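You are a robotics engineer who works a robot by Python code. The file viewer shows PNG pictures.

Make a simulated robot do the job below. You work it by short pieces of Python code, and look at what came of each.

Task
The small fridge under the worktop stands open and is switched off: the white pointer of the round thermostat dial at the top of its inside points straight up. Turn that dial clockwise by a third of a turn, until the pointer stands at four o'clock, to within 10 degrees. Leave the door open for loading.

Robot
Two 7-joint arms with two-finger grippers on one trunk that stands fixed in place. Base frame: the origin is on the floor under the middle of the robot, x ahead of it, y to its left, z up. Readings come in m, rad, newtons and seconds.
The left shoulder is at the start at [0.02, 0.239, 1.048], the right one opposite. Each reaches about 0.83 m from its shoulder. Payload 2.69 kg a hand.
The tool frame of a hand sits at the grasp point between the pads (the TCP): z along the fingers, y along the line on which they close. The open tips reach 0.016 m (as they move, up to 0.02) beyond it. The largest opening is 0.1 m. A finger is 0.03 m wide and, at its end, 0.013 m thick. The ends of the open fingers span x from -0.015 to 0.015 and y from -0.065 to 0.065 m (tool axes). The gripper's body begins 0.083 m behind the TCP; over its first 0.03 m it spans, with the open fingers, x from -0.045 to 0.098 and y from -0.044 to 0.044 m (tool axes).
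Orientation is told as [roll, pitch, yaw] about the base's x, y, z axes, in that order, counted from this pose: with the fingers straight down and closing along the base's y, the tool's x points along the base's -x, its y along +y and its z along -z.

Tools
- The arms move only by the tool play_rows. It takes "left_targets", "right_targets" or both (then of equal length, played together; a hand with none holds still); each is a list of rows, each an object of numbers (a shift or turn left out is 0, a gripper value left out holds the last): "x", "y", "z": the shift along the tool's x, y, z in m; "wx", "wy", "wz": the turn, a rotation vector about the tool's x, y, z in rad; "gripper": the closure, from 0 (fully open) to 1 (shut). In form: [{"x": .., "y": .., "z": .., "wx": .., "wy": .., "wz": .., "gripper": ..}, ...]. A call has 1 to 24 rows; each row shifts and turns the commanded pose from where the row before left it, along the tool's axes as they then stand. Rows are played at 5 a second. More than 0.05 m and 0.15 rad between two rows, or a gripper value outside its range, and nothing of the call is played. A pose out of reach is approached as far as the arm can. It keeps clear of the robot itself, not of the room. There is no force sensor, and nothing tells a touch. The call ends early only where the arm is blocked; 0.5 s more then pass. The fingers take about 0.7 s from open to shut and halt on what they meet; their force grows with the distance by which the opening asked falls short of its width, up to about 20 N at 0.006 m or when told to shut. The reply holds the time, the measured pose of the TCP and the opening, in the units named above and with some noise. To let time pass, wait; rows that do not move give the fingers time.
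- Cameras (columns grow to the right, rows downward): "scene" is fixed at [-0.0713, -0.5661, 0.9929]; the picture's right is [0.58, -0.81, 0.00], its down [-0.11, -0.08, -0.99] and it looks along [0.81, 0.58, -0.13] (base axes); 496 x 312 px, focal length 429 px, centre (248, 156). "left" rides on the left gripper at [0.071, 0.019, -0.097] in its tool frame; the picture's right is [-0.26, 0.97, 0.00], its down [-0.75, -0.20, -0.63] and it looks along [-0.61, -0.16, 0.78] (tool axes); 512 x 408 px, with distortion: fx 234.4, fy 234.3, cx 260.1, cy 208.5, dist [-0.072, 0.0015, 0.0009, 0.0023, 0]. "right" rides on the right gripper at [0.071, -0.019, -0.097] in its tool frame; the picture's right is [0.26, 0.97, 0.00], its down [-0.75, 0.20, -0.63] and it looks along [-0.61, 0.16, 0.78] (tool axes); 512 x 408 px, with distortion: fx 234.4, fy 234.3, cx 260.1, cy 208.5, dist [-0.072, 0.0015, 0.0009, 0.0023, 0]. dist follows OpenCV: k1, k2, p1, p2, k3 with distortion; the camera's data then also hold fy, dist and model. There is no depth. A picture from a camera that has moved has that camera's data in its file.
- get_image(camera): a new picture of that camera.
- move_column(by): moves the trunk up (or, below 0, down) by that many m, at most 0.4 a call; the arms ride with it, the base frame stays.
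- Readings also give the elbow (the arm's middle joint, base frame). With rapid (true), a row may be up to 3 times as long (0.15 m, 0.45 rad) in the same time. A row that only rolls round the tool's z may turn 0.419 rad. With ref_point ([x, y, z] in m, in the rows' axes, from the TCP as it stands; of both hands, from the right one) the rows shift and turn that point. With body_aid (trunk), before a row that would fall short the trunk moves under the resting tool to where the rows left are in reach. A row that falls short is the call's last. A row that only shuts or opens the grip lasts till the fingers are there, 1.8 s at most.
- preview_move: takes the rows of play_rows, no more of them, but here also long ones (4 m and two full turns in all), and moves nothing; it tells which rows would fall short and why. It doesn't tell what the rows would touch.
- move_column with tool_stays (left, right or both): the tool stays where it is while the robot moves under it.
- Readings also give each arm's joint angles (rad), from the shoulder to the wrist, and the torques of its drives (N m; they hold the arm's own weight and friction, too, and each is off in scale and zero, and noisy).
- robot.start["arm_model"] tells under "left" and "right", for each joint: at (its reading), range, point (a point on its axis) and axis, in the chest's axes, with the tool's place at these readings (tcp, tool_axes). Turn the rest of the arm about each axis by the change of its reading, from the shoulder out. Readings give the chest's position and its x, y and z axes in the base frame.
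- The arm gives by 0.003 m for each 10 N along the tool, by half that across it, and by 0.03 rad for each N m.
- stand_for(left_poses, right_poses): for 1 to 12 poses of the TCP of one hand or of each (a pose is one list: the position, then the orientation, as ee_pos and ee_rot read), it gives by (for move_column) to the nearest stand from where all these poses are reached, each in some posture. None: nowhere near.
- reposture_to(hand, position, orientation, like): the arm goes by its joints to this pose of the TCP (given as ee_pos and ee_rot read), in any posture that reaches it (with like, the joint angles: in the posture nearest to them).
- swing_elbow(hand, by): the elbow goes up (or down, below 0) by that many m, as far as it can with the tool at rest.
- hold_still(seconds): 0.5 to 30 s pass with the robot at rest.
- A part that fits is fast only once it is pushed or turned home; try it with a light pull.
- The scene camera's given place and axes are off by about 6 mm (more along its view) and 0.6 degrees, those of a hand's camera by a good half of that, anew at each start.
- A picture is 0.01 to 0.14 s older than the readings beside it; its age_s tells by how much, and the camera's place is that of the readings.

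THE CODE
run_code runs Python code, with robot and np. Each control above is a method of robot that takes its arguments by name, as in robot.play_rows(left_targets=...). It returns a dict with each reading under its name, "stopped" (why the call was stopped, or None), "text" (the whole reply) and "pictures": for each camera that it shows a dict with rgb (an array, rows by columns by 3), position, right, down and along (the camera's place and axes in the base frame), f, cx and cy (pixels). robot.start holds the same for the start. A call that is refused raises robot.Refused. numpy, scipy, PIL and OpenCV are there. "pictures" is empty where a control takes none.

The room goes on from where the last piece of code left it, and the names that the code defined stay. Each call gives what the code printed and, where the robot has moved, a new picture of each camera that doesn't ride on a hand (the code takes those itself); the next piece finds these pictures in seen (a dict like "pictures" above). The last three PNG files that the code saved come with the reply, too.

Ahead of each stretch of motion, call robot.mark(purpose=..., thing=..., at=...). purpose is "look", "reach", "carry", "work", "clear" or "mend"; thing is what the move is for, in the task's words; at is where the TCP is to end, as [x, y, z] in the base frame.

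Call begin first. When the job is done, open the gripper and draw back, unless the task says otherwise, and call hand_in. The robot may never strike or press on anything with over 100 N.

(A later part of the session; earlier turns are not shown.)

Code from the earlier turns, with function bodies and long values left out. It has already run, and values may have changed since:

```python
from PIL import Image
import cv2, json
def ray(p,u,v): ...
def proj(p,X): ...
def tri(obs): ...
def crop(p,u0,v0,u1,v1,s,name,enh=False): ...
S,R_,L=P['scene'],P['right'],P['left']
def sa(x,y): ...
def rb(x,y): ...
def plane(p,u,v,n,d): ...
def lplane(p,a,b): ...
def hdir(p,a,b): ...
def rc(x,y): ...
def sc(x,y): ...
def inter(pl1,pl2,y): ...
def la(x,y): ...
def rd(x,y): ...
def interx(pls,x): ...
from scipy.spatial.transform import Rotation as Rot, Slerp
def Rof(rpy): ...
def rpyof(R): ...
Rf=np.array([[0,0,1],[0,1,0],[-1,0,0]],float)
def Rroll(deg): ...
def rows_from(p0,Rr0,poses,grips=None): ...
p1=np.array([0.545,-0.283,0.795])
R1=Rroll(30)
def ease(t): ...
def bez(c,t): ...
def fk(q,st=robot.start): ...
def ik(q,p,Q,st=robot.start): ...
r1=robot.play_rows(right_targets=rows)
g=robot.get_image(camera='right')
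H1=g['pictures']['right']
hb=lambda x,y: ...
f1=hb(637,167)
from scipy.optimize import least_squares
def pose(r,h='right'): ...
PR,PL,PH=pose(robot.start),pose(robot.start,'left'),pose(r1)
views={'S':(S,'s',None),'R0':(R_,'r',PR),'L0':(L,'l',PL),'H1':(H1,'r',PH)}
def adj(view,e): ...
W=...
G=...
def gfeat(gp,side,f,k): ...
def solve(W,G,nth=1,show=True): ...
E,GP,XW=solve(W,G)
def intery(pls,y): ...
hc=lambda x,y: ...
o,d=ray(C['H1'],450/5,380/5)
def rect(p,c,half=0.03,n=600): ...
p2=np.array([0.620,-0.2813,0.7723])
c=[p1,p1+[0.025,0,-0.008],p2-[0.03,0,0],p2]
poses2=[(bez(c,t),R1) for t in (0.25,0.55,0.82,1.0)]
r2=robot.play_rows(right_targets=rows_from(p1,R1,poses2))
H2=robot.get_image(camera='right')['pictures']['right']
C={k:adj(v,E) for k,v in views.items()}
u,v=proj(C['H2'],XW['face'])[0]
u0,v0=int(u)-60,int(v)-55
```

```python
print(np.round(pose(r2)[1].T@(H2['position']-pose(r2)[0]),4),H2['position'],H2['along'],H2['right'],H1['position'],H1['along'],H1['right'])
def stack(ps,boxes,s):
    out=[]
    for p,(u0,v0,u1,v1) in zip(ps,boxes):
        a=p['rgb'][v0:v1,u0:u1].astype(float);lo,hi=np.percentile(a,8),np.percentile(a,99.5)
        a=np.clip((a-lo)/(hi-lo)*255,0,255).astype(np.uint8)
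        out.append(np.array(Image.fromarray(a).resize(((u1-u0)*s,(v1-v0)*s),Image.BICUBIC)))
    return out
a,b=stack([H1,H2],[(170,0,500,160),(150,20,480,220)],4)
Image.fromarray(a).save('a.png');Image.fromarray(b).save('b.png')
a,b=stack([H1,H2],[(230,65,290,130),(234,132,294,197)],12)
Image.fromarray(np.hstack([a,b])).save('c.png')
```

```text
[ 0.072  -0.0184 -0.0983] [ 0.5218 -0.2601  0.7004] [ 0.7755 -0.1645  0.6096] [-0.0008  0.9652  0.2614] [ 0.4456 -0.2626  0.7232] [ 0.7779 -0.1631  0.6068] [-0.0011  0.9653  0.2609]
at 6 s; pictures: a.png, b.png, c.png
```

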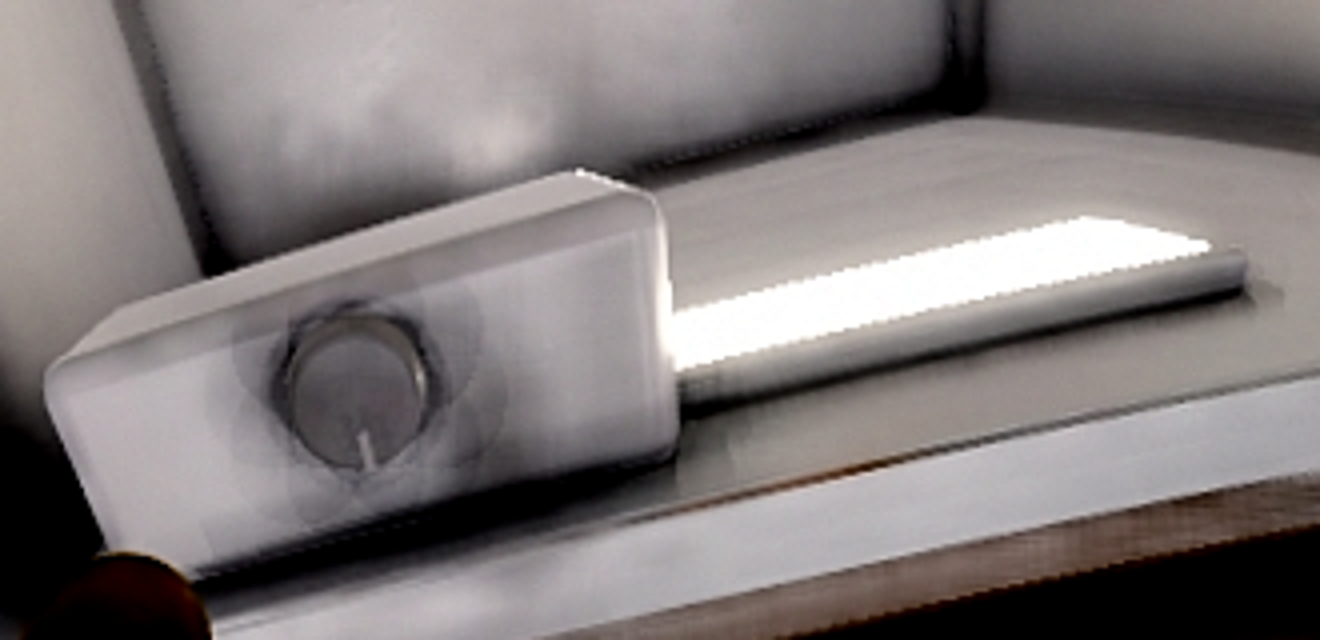

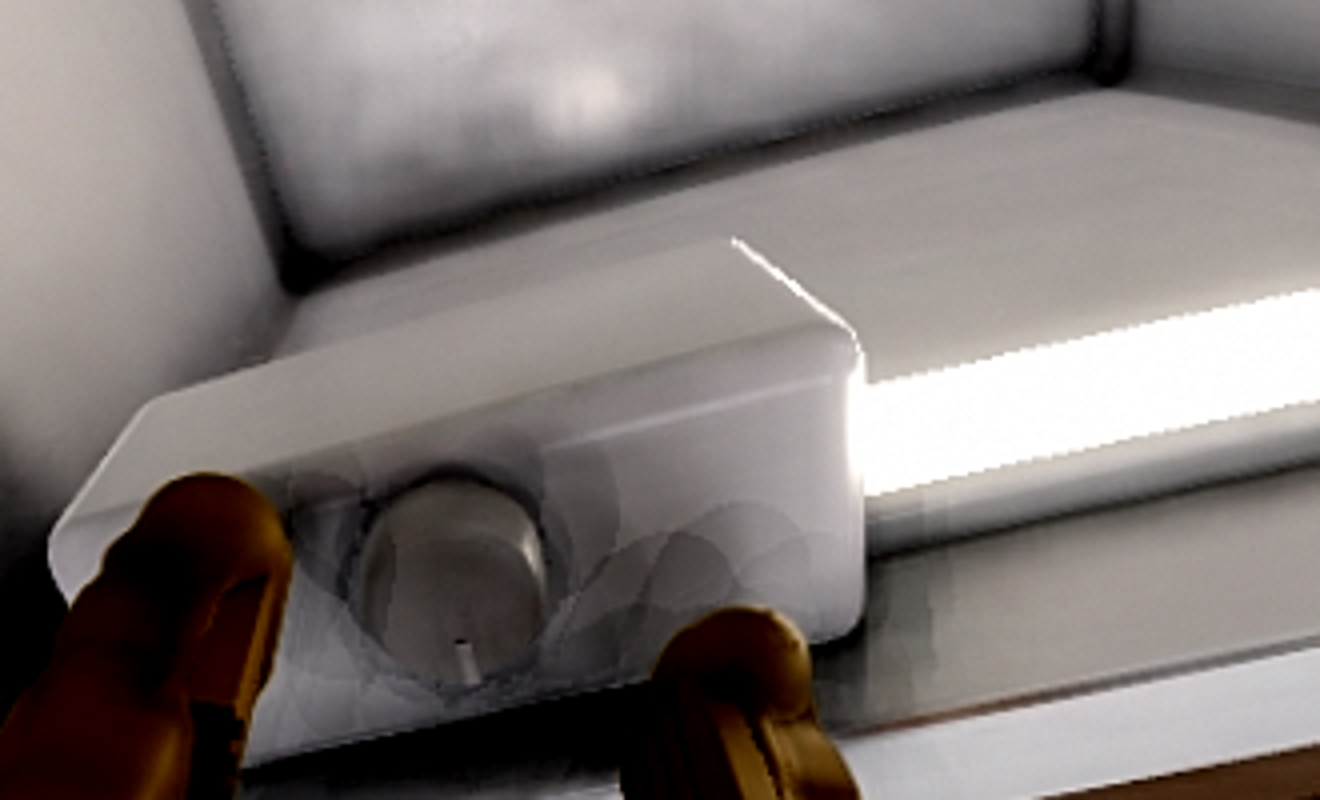

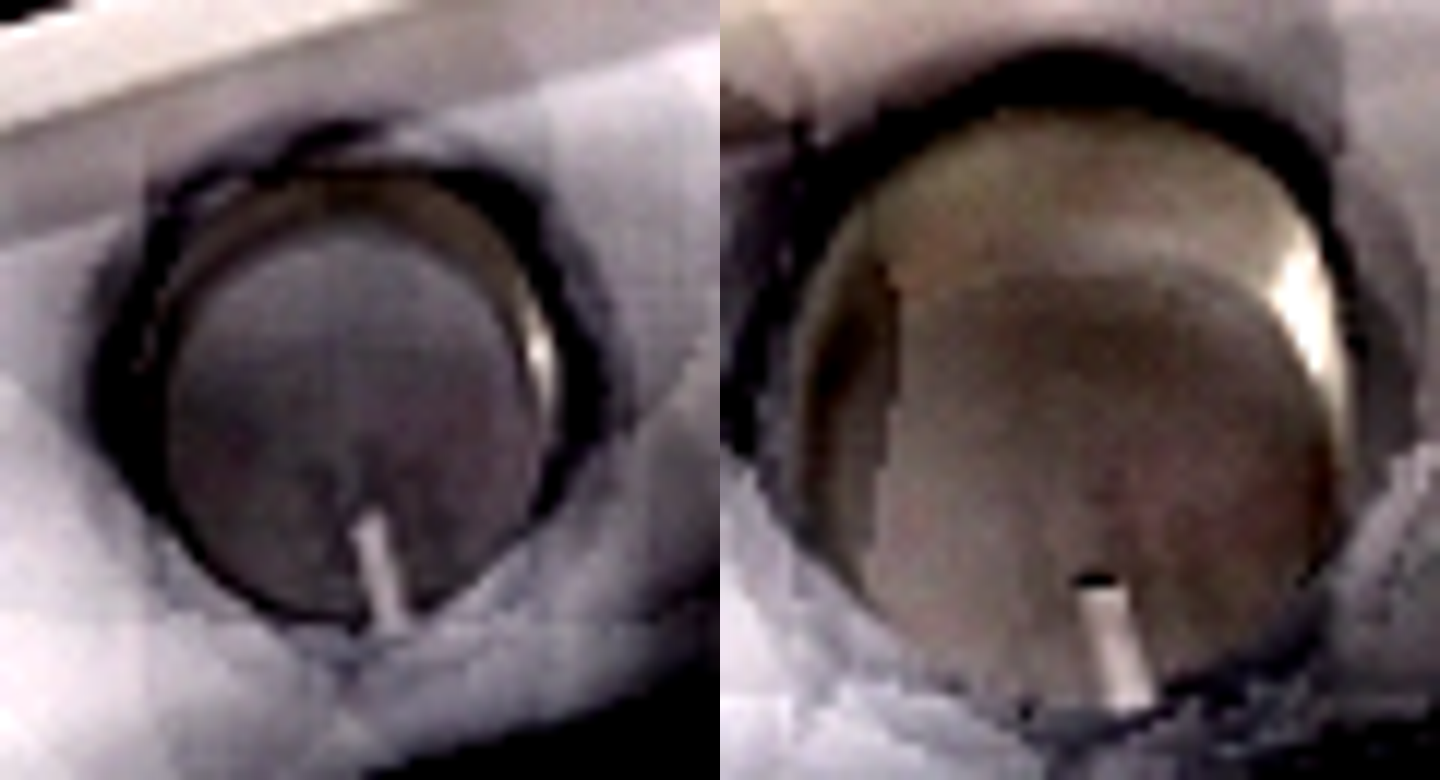

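```python
def avgpic(n=8,cam='right'):
    ps=[robot.get_image(camera=cam)['pictures'][cam] for _ in range(n)]
    q=dict(ps[0])
    q['sdpos']=np.std([p['position'] for p in ps],0)
    for k in('position','right','down','along'): q[k]=np.mean([p[k] for p in ps],0)
    q['rgb']=np.mean([p['rgb'] for p in ps],0).round().astype(np.uint8)
    return q
H2a=avgpic();print(H2a['position'],H2a['sdpos'],H2a['along'])
camT=np.array([0.071,-0.019,-0.097])
print('implied TCP',H2a['position']-pose(r2)[1]@camT)
views['H2']=(H2a,'r',pose(r2))
H1b=dict(H1);H1b['position']=0.5*(H1['position']+PH[0]+PH[1]@np.array([0.0713,-0.0186,-0.0972]));views['H1']=(H1b,'r',PH)
c1=lambda x,y:(230+x/12,65+y/12); c2=lambda x,y:(234+(x-720)/12,132+y/12)
a1=lambda x,y:(170+x/4,y/4); a2=lambda x,y:(150+x/4,20+y/4)
W['face']['H1']=c1(347,425);W['face']['H2']=c2(1078,500)
W['ptr_in']={'H1':c1(370,517),'H2':c2(1101,590)}
W['ptr_out']={'H1':c1(392,632),'H2':c2(1133,710),'R0':rb(600,315)[1:],'S':sa(521,360)[1:]}
W['hback']={'H1':a1(577,170),'H2':a2(733,238)}
W['hbackR']={'H1':a1(128,300),'H2':a2(148,400)}
W['hfrontL']={'H1':a1(632,186),'H2':a2(832,322)}
W['hfrontR']={'H1':a1(57,362),'H2':a2(64,524)}
W['htopL']={'H1':a1(676,452),'H2':a2(860,625)}
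W['corner']={'H1':a1(965,105),'H2':a2(1107,78)}
W['lamp']={'H1':(885/2,109/2),'H2':(968/2,183/2)}
E,GP,XW=solve(W,G)
C={k:adj(v,E) for k,v in views.items()}
Image.fromarray(np.hstack([rect(C[k],XW['face'],n=500) for k in('R0','H1','H2')])).save('c.png')
for n in('ptr_in','ptr_out','hfrontL'): print(n,tri([(C[k],*W[n][k]) for k in('H1','H2')]))
```

```text
[ 0.5218 -0.2601  0.7004] [0. 0. 0.] [ 0.7755 -0.1645  0.6096]
implied TCP [ 0.6187 -0.2792  0.7716]
{'s': array([ 0.0004, -0.0035, -0.0012,  0.0039,  0.0132,  0.0064]), 'r': array([-0.0008, -0.0044,  0.0003, -0.0013, -0.0031, -0.0018]), 'l': array([-0.0047,  0.0003,  0.0058, -0.0007, -0.0038, -0.0027])}
[ 0.0128  0.0324 -0.0751  0.01    0.0436 -0.0211  0.0117  0.0596  0.0057  0.2735]
sd r [0.001  0.0005 0.0017 0.0028 0.0039 0.003 ]
face [ 0.6484 -0.2815  0.7719] [0.0019 0.0007 0.0019]
ptr_in [ 0.6447 -0.2811  0.7758] [0.003  0.0007 0.0017]
stop [ 0.5116 -0.3466  0.9595] [0.0061 0.0019 0.0026]
cap1 [0.9144 0.0143 0.4562] [0.0087 0.0046 0.0069]
cap2 [ 0.9976 -0.0716  0.4638] [0.0238 0.0115 0.0148]
cap3 [0.9993 0.0067 0.463 ] [0.0249 0.014  0.0155]
cap4 [ 1.0088 -0.1757  0.4374] [0.01   0.0038 0.0075]
yog1 [ 0.8536 -0.2542  0.2868] [0.0109 0.0043 0.0147]
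yog2 [ 0.8546 -0.1547  0.2843] [0.0109 0.0043 0.0149]
bottle [ 0.4478 -0.3791  0.2375] [0.0046 0.0042 0.0133]
milk [ 0.3191 -0.431   0.2912] [0.0037 0.004  0.0116]
wt [ 0.5803 -0.4508  0.8704] [0.0053 0.0015 0.0031]
gap [ 0.5154 -0.3114  0.9258] [0.0057 0.0025 0.0029]
ptr_out [ 0.6466 -0.2817  0.7847] [0.0019 0.0008 0.0019]
hback [ 0.7293 -0.2169  0.7486] [0.0101 0.0023 0.0024]
hbackR [ 0.7139 -0.3376  0.7449] [0.0088 0.0035 0.0021]
hfrontL [ 0.6648 -0.2183  0.748 ] [0.0053 0.0016 0.0018]
hfrontR [ 0.6678 -0.3437  0.7488] [0.0052 0.0024 0.0018]
htopL [ 0.6679 -0.2131  0.8048] [0.0048 0.0016 0.0029]
corner [1.1094 0.0789 0.8017] [0.06   0.0335 0.0097]
lamp [ 0.7479 -0.0705  0.7938] [0.0083 0.0064 0.0033]
[-0.3 -0.1  1.3 -0.3 -0.3  2.4 -0.  -0.9 -0.6  0.   0.4 -0.  -0.1  0.  -0.1  0.   0.1  0.  -0.1  0.8 -0.  -0.7  0.1  0.   0.2 -0.   0.1  0.   0.1 -0.  -0.2
  0.3  0.   0.5 -0.2  0.1  0.  -0.   0.   0.   0.1 -0.2  0.   0.3  0.2 -0.3  0.   0.4  0.2 -0.3  0.1  0.4 -0.3  0.3 -0.3  0.2 -0.3  0.  -0.2  0.  -0.3  0.2
  0.  -0.2  0.4  0.1 -0.2  0.   0.2 -0.1 -0.1  0.1 -2.1 -0.2  1.   0.2 -0.1  0.1  0.1 -0.  -0.2 -0.1  0.2  0.  -0.1  0.   0.1 -0.  -0.5  0.6  0.4 -0.5 -0.2
  0.2  0.2 -0.2  0.  -0.2 -0.2  0.3 -0.1 -0.1 -0.1  0.1 -0.6  0.2 -0.5  0.2  0.2 -0.4 -0.1 -0.2  0.4  2.3 -0.2  0.5  0.9  0.1  0.1  0.5 -0.1 -0.3  0.  -1.2
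  0.  -0.6  0.1 -0.2  0.6  0.1  0.   0.4 -0.2  0.2  5.2 -0.3 -0.3 -0.1 -0.7  0.6  0.1 -1.9  0.6 -0.4  0.6 -0.3  0.1 -0.7 -0.2  0.5  1.6  0.8 -0.3 -1.8  0.1
 -0.3 -0.6 -0.4 -1.9  0.1  2.3 -0.1 -0.8 -0.5]
ptr_in (array([ 0.6447, -0.281 ,  0.7758]), [np.float64(0.0003138061146232154), np.float64(0.00031380611462325964)])
ptr_out (array([ 0.6455, -0.2814,  0.7841]), [np.float64(0.0001776056150879857), np.float64(0.00017760561508796724)])
hfrontL (array([ 0.6649, -0.2183,  0.748 ]), [np.float64(9.873595853913687e-05), np.float64(9.873595853895865e-05)])
at 6 s; pictures: c.png
```

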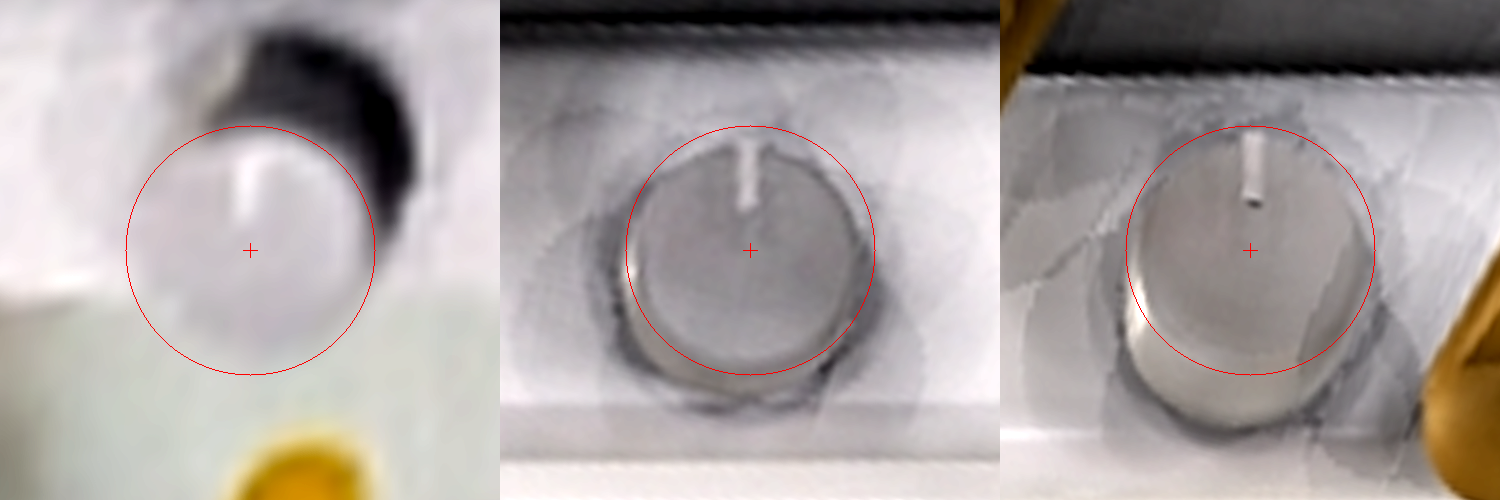

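```python
p3=np.array([0.643,-0.2823,0.7714])
robot.mark(purpose="reach",thing="thermostat dial",at=[float(v) for v in p3])
r3=robot.play_rows(right_targets=rows_from(p2,R1,[(p2+(p3-p2)*t,R1) for t in(0.6,1.0)],[0.52,0.56]));print(r3['text'])
H3=avgpic(4);views['H3']=(H3,'r',pose(r3));C={k:adj(v,E) for k,v in views.items()}
print('implied TCP',H3['position']-pose(r3)[1]@camT)
crop(H3,170,115,370,275,6,'a.png',True)
Image.fromarray(np.hstack([rect(C[k],XW['face'],n=600) for k in('H2','H3')])).save('c.png')
```

```text
time: 6.4
left_ee_pos: [0.4299, 0.017, 0.9732]
left_ee_rot: [0.002, 0.002, 0.0]
left_grip_width: 0.0999
left_joint angles: [2.623, -0.11, 0.602, 1.627, -0.251, -1.025, 0.71]
left_joint torques: [11.92, 5.15, 1.75, -4.44, -0.02, -0.03, 0.12]
left_elbow: [0.1981, 0.1866, 1.3118]
right_ee_pos: [0.642, -0.2816, 0.7711]
right_ee_rot: [1.574, -1.044, -1.574]
right_grip_width: 0.0444
right_joint angles: [1.632, 0.482, 0.449, 1.538, -0.428, 1.299, 0.134]
right_joint torques: [16.36, -0.65, 3.79, -2.1, -0.36, 0.99, 0.08]
right_elbow: [0.3119, -0.3777, 1.0385]
right joints allow a turn about the tool's z of: [4.014, -3.491]
trunk travel left (down, up): [-0.275, 0.415]
chest position: [0.0189, -0.0002, 1.0464]
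chest axes: [[0.9998, 0.0001, -0.0174], [-0.0001, 1.0, 0.0001], [0.0174, -0.0001, 0.9998]]
implied TCP [ 0.641  -0.2806  0.7708]
at 6 s; pictures: scene, a.png, c.png
```

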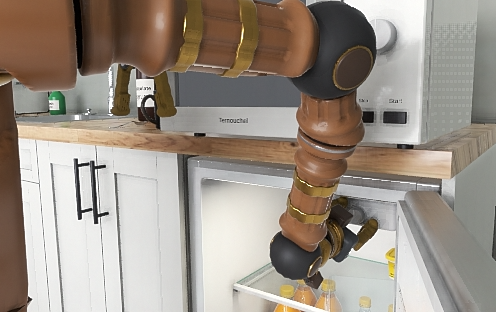

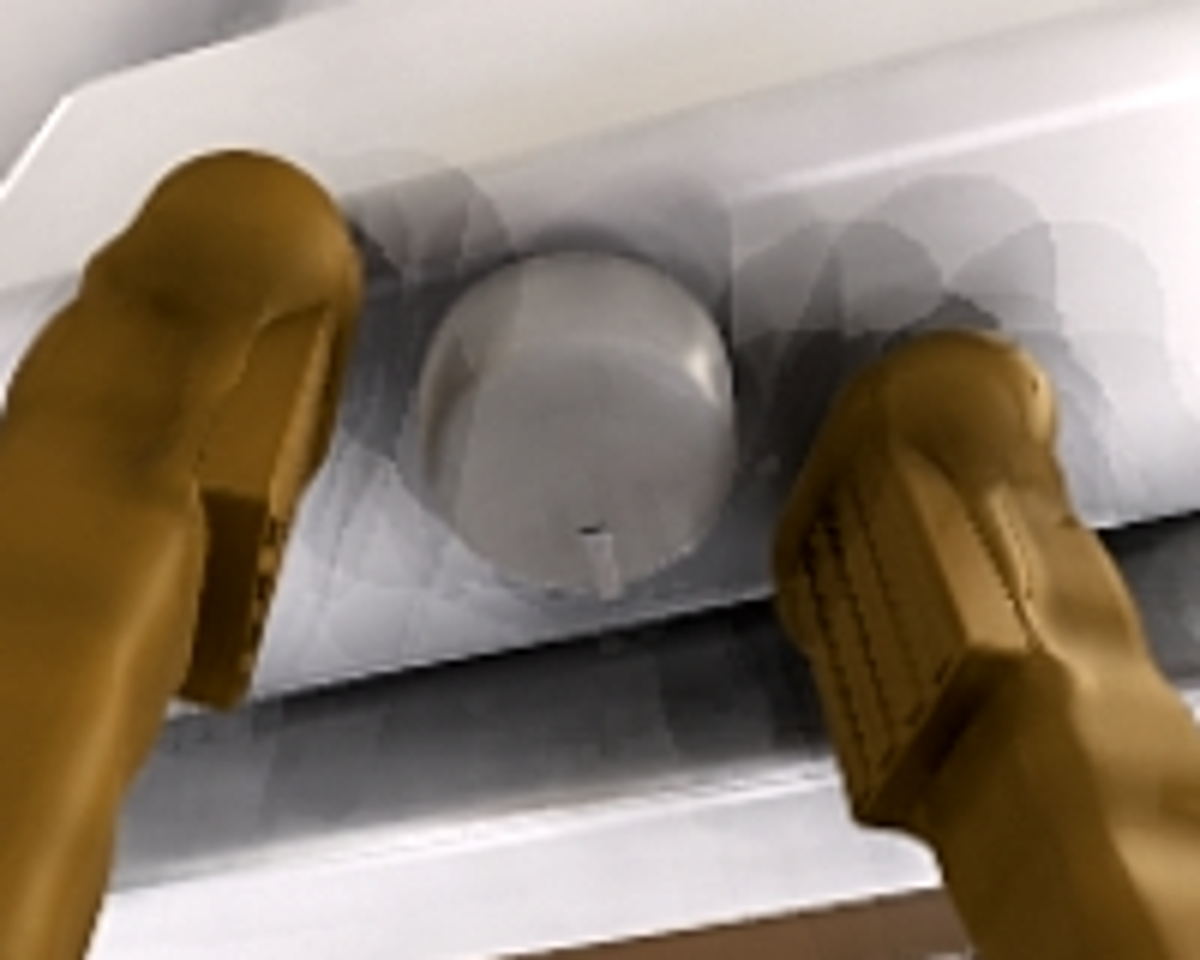

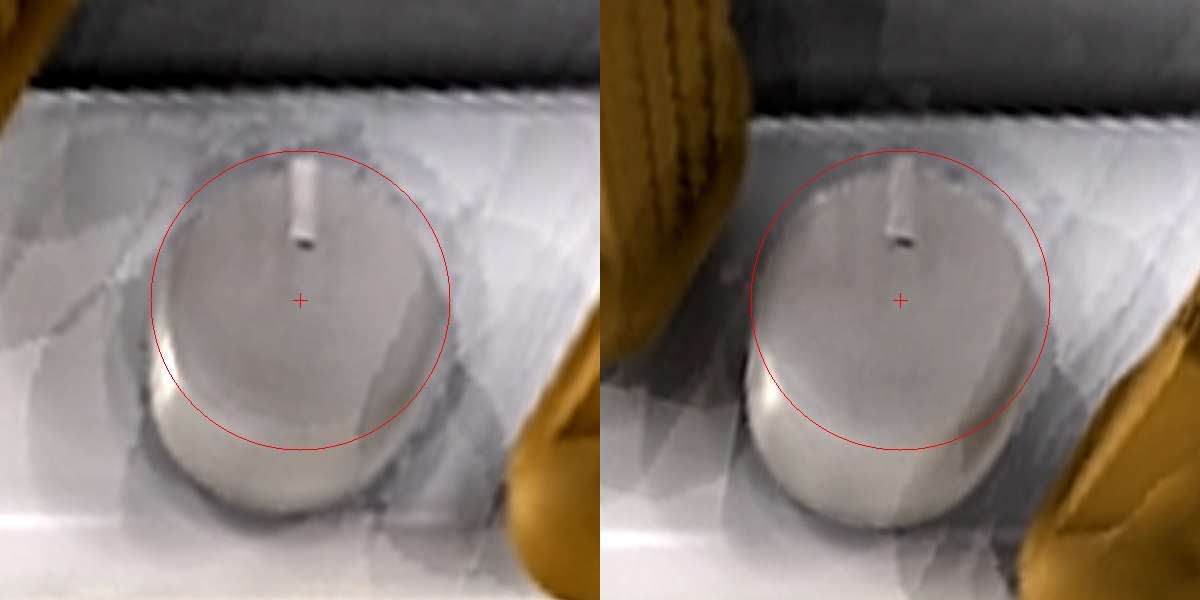

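```python
p4=np.array([0.645,-0.2823,0.7720])
robot.mark(purpose="reach",thing="thermostat dial",at=[float(v) for v in p4])
r4=robot.play_rows(right_targets=rows_from(p3,R1,[(p4,R1),(p4,R1)],[0.64,1.0]));print(r4['text'])
H4=avgpic(4);views['H4']=(H4,'r',pose(r4));C={k:adj(v,E) for k,v in views.items()}
print('implied TCP',H4['position']-pose(r4)[1]@camT)
crop(H4,170,115,370,275,6,'a.png',True)
Image.fromarray(np.hstack([rect(C[k],XW['face'],n=600) for k in('H3','H4')])).save('c.png')
```

```text
time: 7.0
left_ee_pos: [0.4297, 0.017, 0.9733]
left_ee_rot: [0.002, 0.002, 0.0]
left_grip_width: 0.0999
left_joint angles: [2.623, -0.11, 0.602, 1.627, -0.251, -1.026, 0.71]
left_joint torques: [11.37, 4.8, 1.73, -4.51, -0.01, 0.09, 0.11]
left_elbow: [0.1981, 0.1866, 1.3118]
right_ee_pos: [0.6425, -0.2818, 0.7711]
right_ee_rot: [1.569, -1.041, -1.569]
right_grip_width: 0.0282
right_joint angles: [1.632, 0.482, 0.449, 1.536, -0.426, 1.295, 0.136]
right_joint torques: [17.92, -0.56, 4.31, -2.78, -0.55, 1.1, 0.08]
right_elbow: [0.3138, -0.3779, 1.0394]
right joints allow a turn about the tool's z of: [4.014, -3.491]
trunk travel left (down, up): [-0.275, 0.415]
chest position: [0.0187, -0.0002, 1.0464]
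chest axes: [[0.9999, 0.0001, -0.0171], [-0.0001, 1.0, 0.0001], [0.0171, -0.0001, 0.9999]]
implied TCP [ 0.6425 -0.2808  0.7717]
at 7 s; pictures: scene, a.png, c.png
```

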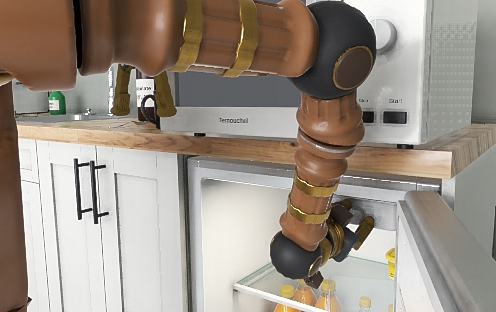

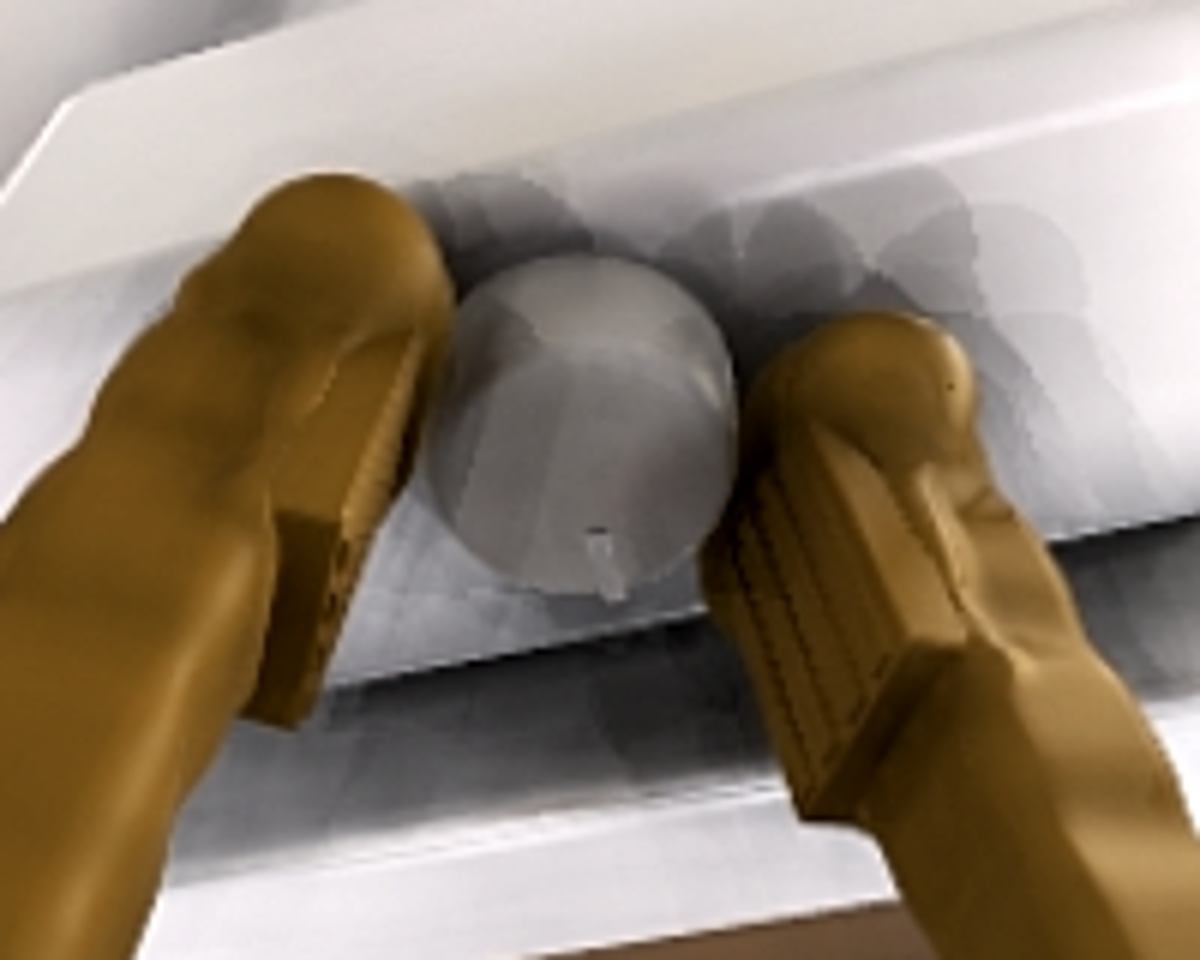

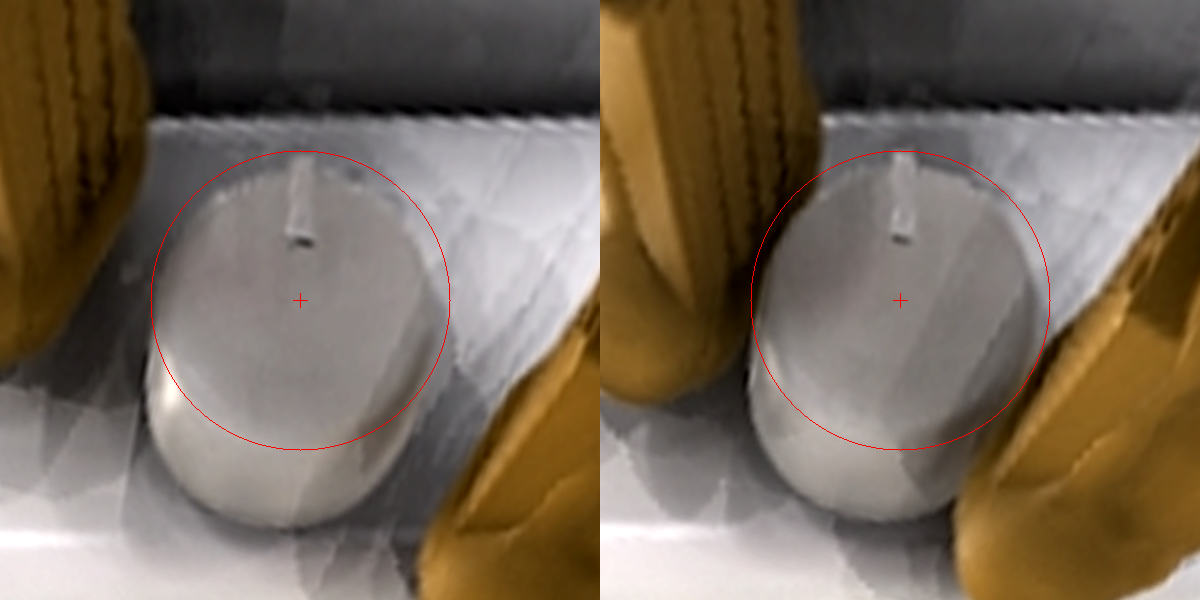

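```python
L4=avgpic(3,'left');S4=avgpic(3,'scene')
views['L4']=(L4,'l',pose(r4,'left'));views['S4']=(S4,'s',None);C={k:adj(v,E) for k,v in views.items()}
crop(L4,20,110,220,290,6,'a.png',True)
crop(S4,265,175,415,312,8,'b.png',True)
```

```text
at 7 s; pictures: a.png, b.png
```

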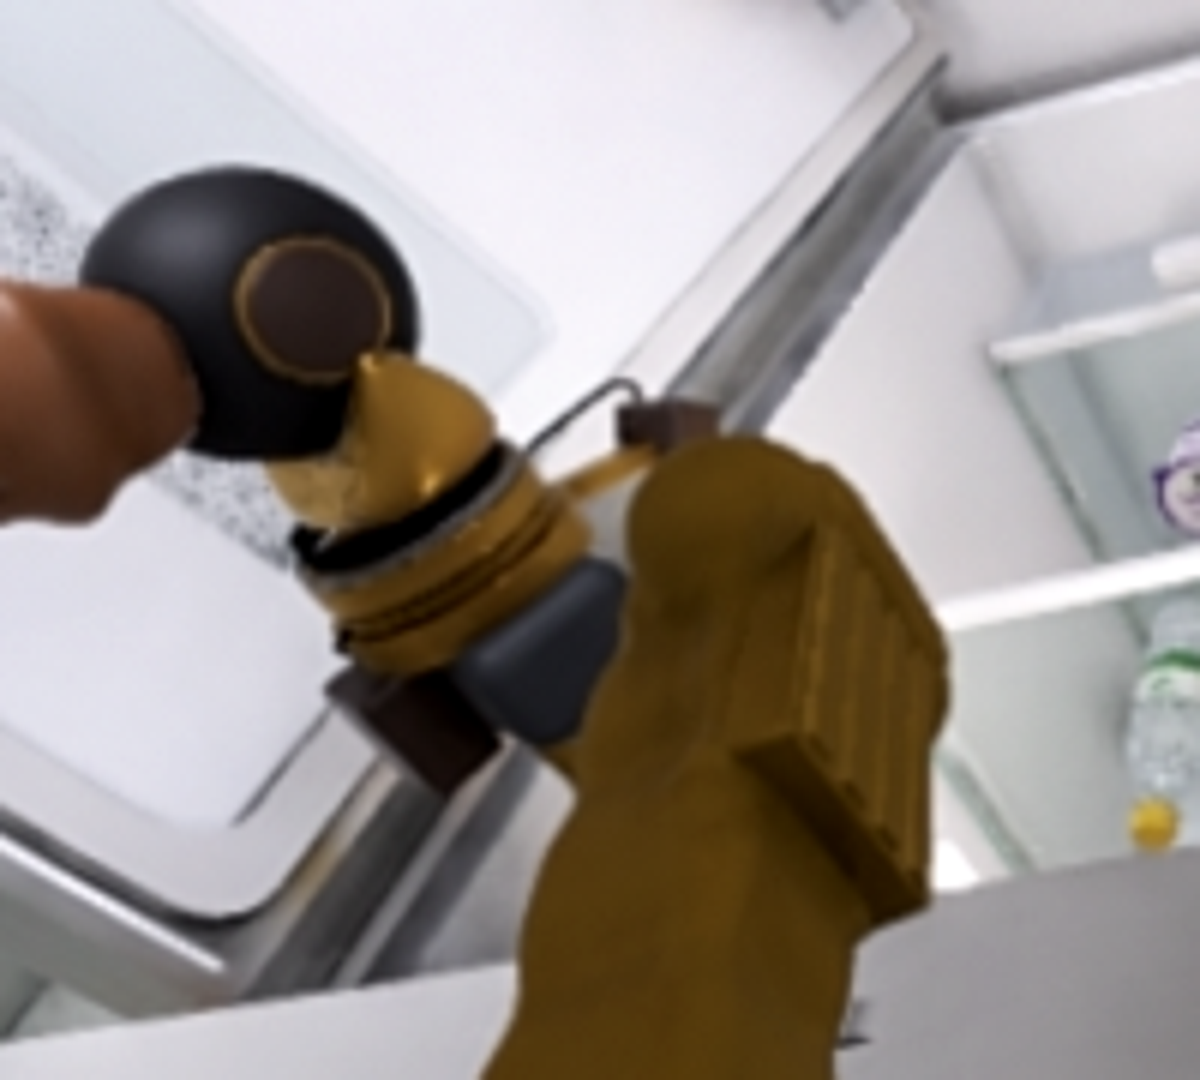

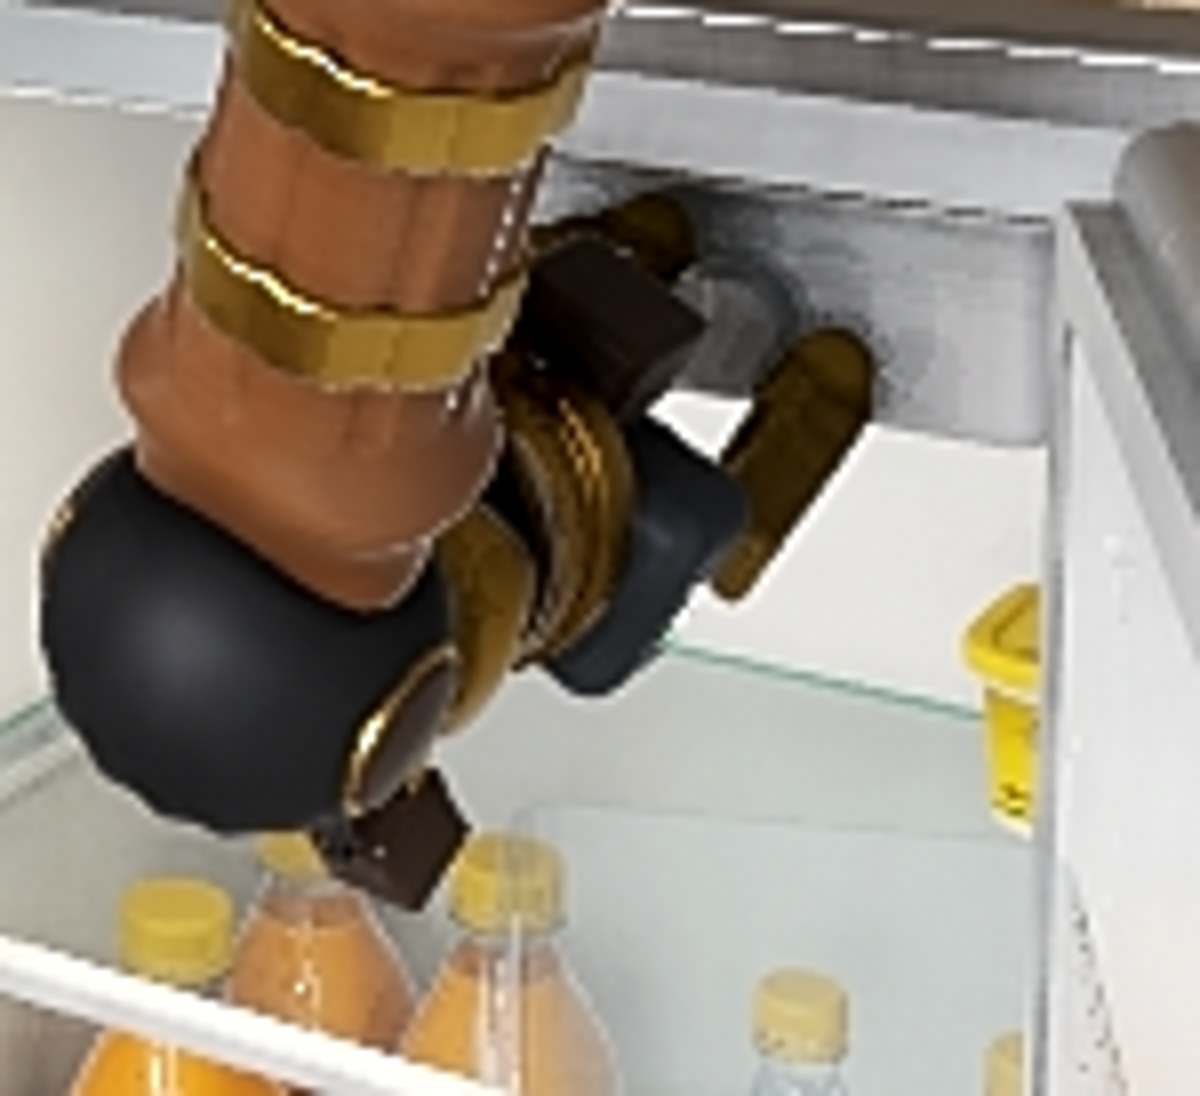

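```python
s4=lambda x,y:(C['S4'],265+x/8,175+y/8); l4=lambda x,y:(C['L4'],20+x/6,110+y/6)
sc_=tri([s4(522,812),(C['H1'],450/5,385/5)]);print('shelf corner',sc_)
print('shelf end at door',tri([s4(1075,840),(C['L0'],*la(272,815))]))
p_,Q_=pose(r4)
for nm,a,b in[('front +y',s4(600,238),l4(447,795)),('rear -y',s4(640,378),l4(327,690)),('rear +y',s4(530,272),l4(362,708))]:
    X,e=tri([a,b]);Xt=Q_.T@(X-p_);print(nm,X,Xt,e)
    print([p_+Rroll(d)@Xt for d in(120,135,150)])
for nm,a in [('front -y',s4(705,322)),('rear -y',s4(640,378))]:
    o,d=ray(*a);o=Q_.T@(o-p_);d=Q_.T@d;print(nm,[o+d*(x-o[0])/d[0] for x in(-0.04,-0.045,-0.05)])
```

```text
shelf corner (array([ 0.5015, -0.3059,  0.7187]), [np.float64(0.0010449708161769792), np.float64(0.0010449708161769707)])
shelf end at door (array([ 0.5264, -0.3996,  0.7238]), [np.float64(0.003475879143689801), np.float64(0.0034758791436896967)])
front +y [ 0.5592 -0.2942  0.815 ] [-0.0441  0.0115 -0.0833] [np.float64(0.0001765628691618), np.float64(0.00017656286916208137)]
[array([ 0.5592, -0.3257,  0.759 ]), array([ 0.5592, -0.3211,  0.748 ]), array([ 0.5592, -0.3138,  0.7386])]
rear -y [ 0.5262 -0.3181  0.7994] [-0.0427 -0.017  -0.1163] [np.float64(0.0011475930048019066), np.float64(0.0011475930048020226)]
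[array([ 0.5262, -0.3103,  0.735 ]), array([ 0.5262, -0.2999,  0.7289]), array([ 0.5262, -0.2884,  0.7256])]
rear +y [ 0.5258 -0.2944  0.8153] [-0.0444  0.0115 -0.1168] [np.float64(0.0005064706570475225), np.float64(0.0005064706570475128)]
[array([ 0.5257, -0.326 ,  0.7588]), array([ 0.5257, -0.3213,  0.7478]), array([ 0.5257, -0.3139,  0.7384])]
front -y [array([-0.04  , -0.0134, -0.0752]), array([-0.045 , -0.0155, -0.086 ]), array([-0.05  , -0.0176, -0.0968])]
rear -y [array([-0.04  , -0.0164, -0.1134]), array([-0.045 , -0.0185, -0.1236]), array([-0.05  , -0.0205, -0.1338])]
at 7 s; pictures: none, as the robot has not moved
```

```python
ts=np.linspace(0,1,13)[1:]
angs=30+120.5*np.array([ease(t) for t in ts])
p5=p4+[-0.001,0.0003,0]
poses5=[(p5,Rroll(a)) for a in angs]
rows5=rows_from(p4,R1,poses5)
rows5=[rows5[0]]+[{'wz':r['wz']} for r in rows5[1:]]
print([round(r['wz'],3) for r in rows5])
robot.mark(purpose="work",thing="thermostat dial",at=[float(v) for v in p5])
r5=robot.play_rows(right_targets=rows5);print(r5['text'])
H5=avgpic(4);views['H5']=(H5,'r',pose(r5));C={k:adj(v,E) for k,v in views.items()}
print('roll',np.degrees(Rot.from_matrix(Rf.T@pose(r5)[1]).as_rotvec()))
crop(H5,170,115,370,275,6,'a.png',True)
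Image.fromarray(np.hstack([rect(C[k],XW['face'],n=600) for k in('H4','H5')])).save('c.png')
```

```text
[0.108, 0.145, 0.174, 0.196, 0.211, 0.218, 0.218, 0.211, 0.196, 0.174, 0.145, 0.108]
time: 10.0
left_ee_pos: [0.4298, 0.0173, 0.9732]
left_ee_rot: [0.002, 0.002, 0.0]
left_grip_width: 0.0999
left_joint angles: [2.62, -0.112, 0.602, 1.628, -0.251, -1.021, 0.71]
left_joint torques: [11.95, 4.9, 1.9, -4.85, -0.1, 0.06, 0.08]
left_elbow: [0.1993, 0.1833, 1.3159]
right_ee_pos: [0.6425, -0.2817, 0.773]
right_ee_rot: [1.572, 1.057, -1.569]
right_grip_width: 0.0282
right_joint angles: [1.323, 0.756, 1.051, 1.534, -0.684, 1.082, 1.874]
right_joint torques: [13.05, 2.88, 4.73, -0.41, -0.19, 0.58, 0.12]
right_elbow: [0.2601, -0.4425, 0.9752]
right joints allow a turn about the tool's z of: [1.92, -5.585]
trunk travel left (down, up): [-0.275, 0.415]
chest position: [0.0177, 0.0002, 1.0499]
chest axes: [[0.9999, 0.0001, -0.0172], [-0.0001, 1.0, -0.0002], [0.0172, 0.0002, 0.9999]]
roll [ -0.0593   0.0446 150.5617]
at 10 s; pictures: scene, a.png, c.png
```

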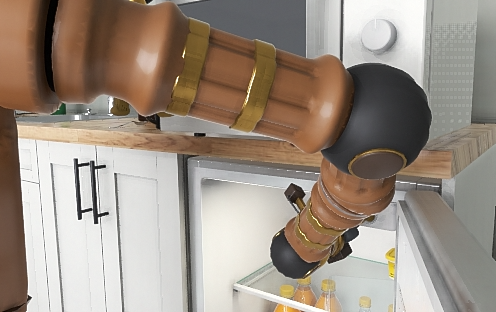

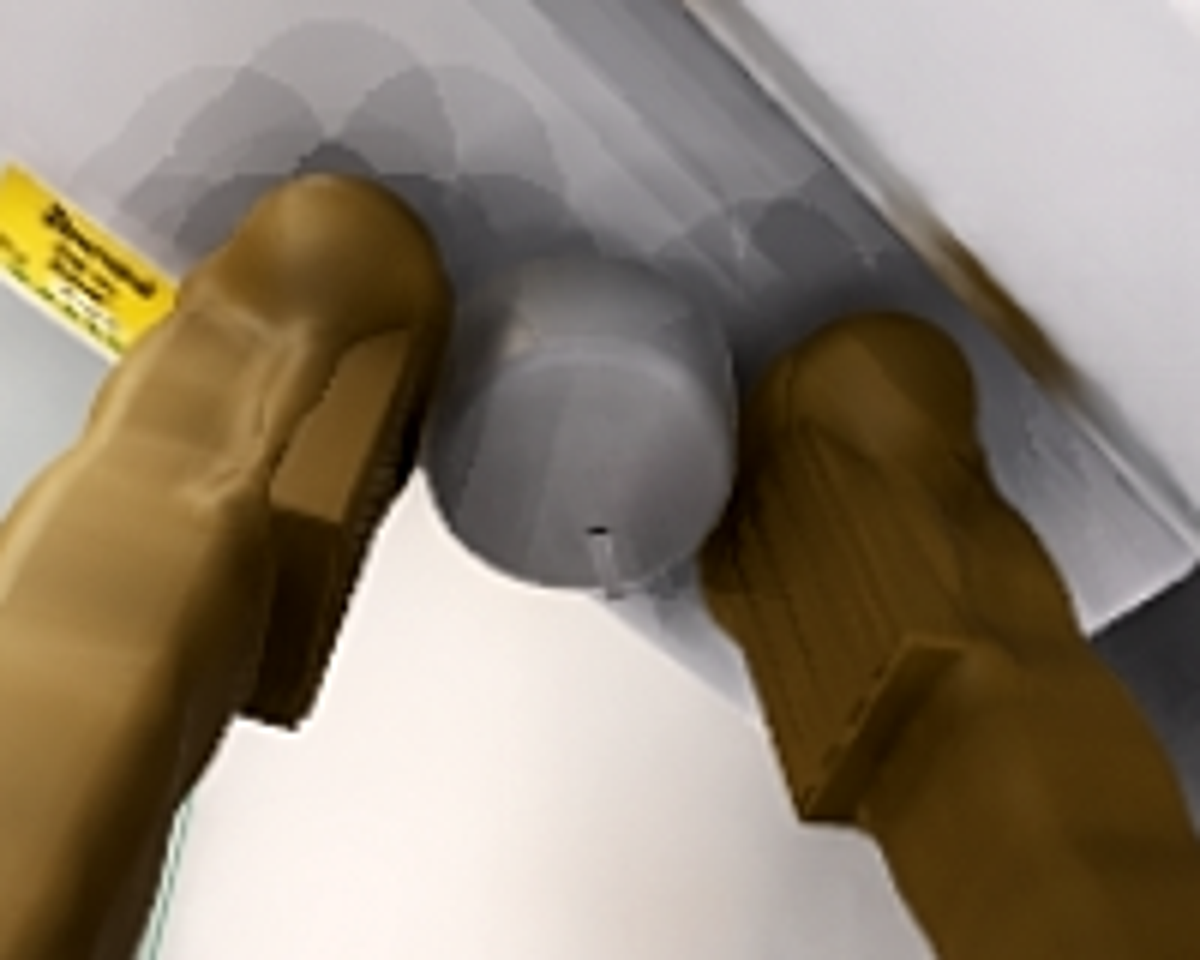

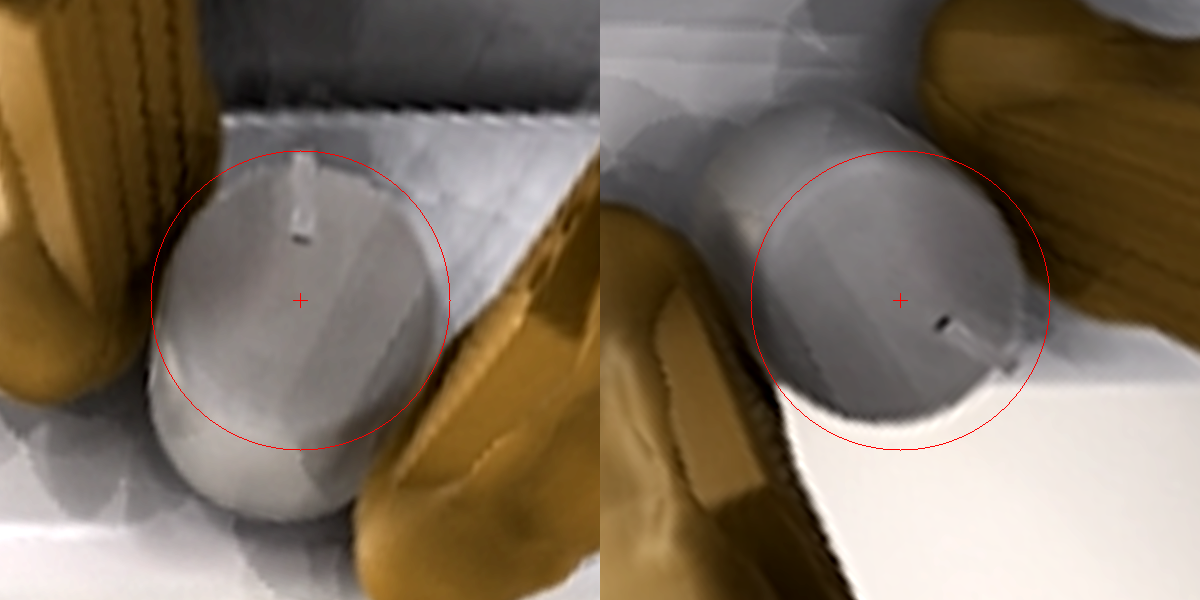

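```python
R5=Rroll(150.5)
p6=np.array([0.50,-0.265,0.795])
c=[p5,p5-[0.07,0,0],np.array([0.56,-0.27,0.79]),p6]
ts=[0.08,0.22,0.42,0.64,0.85,1.0]
poses6=[(p5,R5)]+[(bez(c,t),R5) for t in ts]
rows6=rows_from(p5,R5,poses6,[0.55,0.55,0.55,0.45,0.25,0.05,0.0])
rows6[0]={'gripper':0.55}
print(robot.preview_move(right_targets=rows6)['text'])
robot.mark(purpose="clear",thing="thermostat dial",at=[float(v) for v in p6])
r6=robot.play_rows(right_targets=rows6);print(r6['text'])
H6=avgpic(4);S6=avgpic(3,'scene');views['H6']=(H6,'r',pose(r6));views['S6']=(S6,'s',None);C={k:adj(v,E) for k,v in views.items()}
crop(H6,0,0,512,408,2,'a.png')
Image.fromarray(np.hstack([rect(C[k],XW['face'],n=600) for k in('H6','S6')])).save('c.png')
crop(S6,0,0,496,312,3,'b.png')
```

```text
every row is in reach
time: 12.2
left_ee_pos: [0.43, 0.0171, 0.9732]
left_ee_rot: [0.002, 0.002, 0.0]
left_grip_width: 0.0999
left_joint angles: [2.623, -0.11, 0.604, 1.623, -0.251, -1.03, 0.71]
left_joint torques: [11.61, 4.87, 1.49, -3.79, -0.12, 0.16, 0.08]
left_elbow: [0.1985, 0.1874, 1.3137]
right_ee_pos: [0.497, -0.2651, 0.7939]
right_ee_rot: [1.568, 1.059, -1.572]
right_grip_width: 0.1002
right_joint angles: [1.3, 0.984, 0.976, 2.107, -0.763, 1.412, 1.653]
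right_joint torques: [10.32, 1.44, 5.06, 2.45, -0.95, 0.73, 0.13]
right_elbow: [0.2051, -0.4937, 0.978]
right joints allow a turn about the tool's z of: [1.571, -5.76]
trunk travel left (down, up): [-0.275, 0.415]
chest position: [0.0181, -0.0004, 1.0454]
chest axes: [[0.9999, 0.0, -0.0173], [0.0, 1.0, 0.0], [0.0173, 0.0, 0.9999]]
at 12 s; pictures: scene, a.png, c.png, b.png
```

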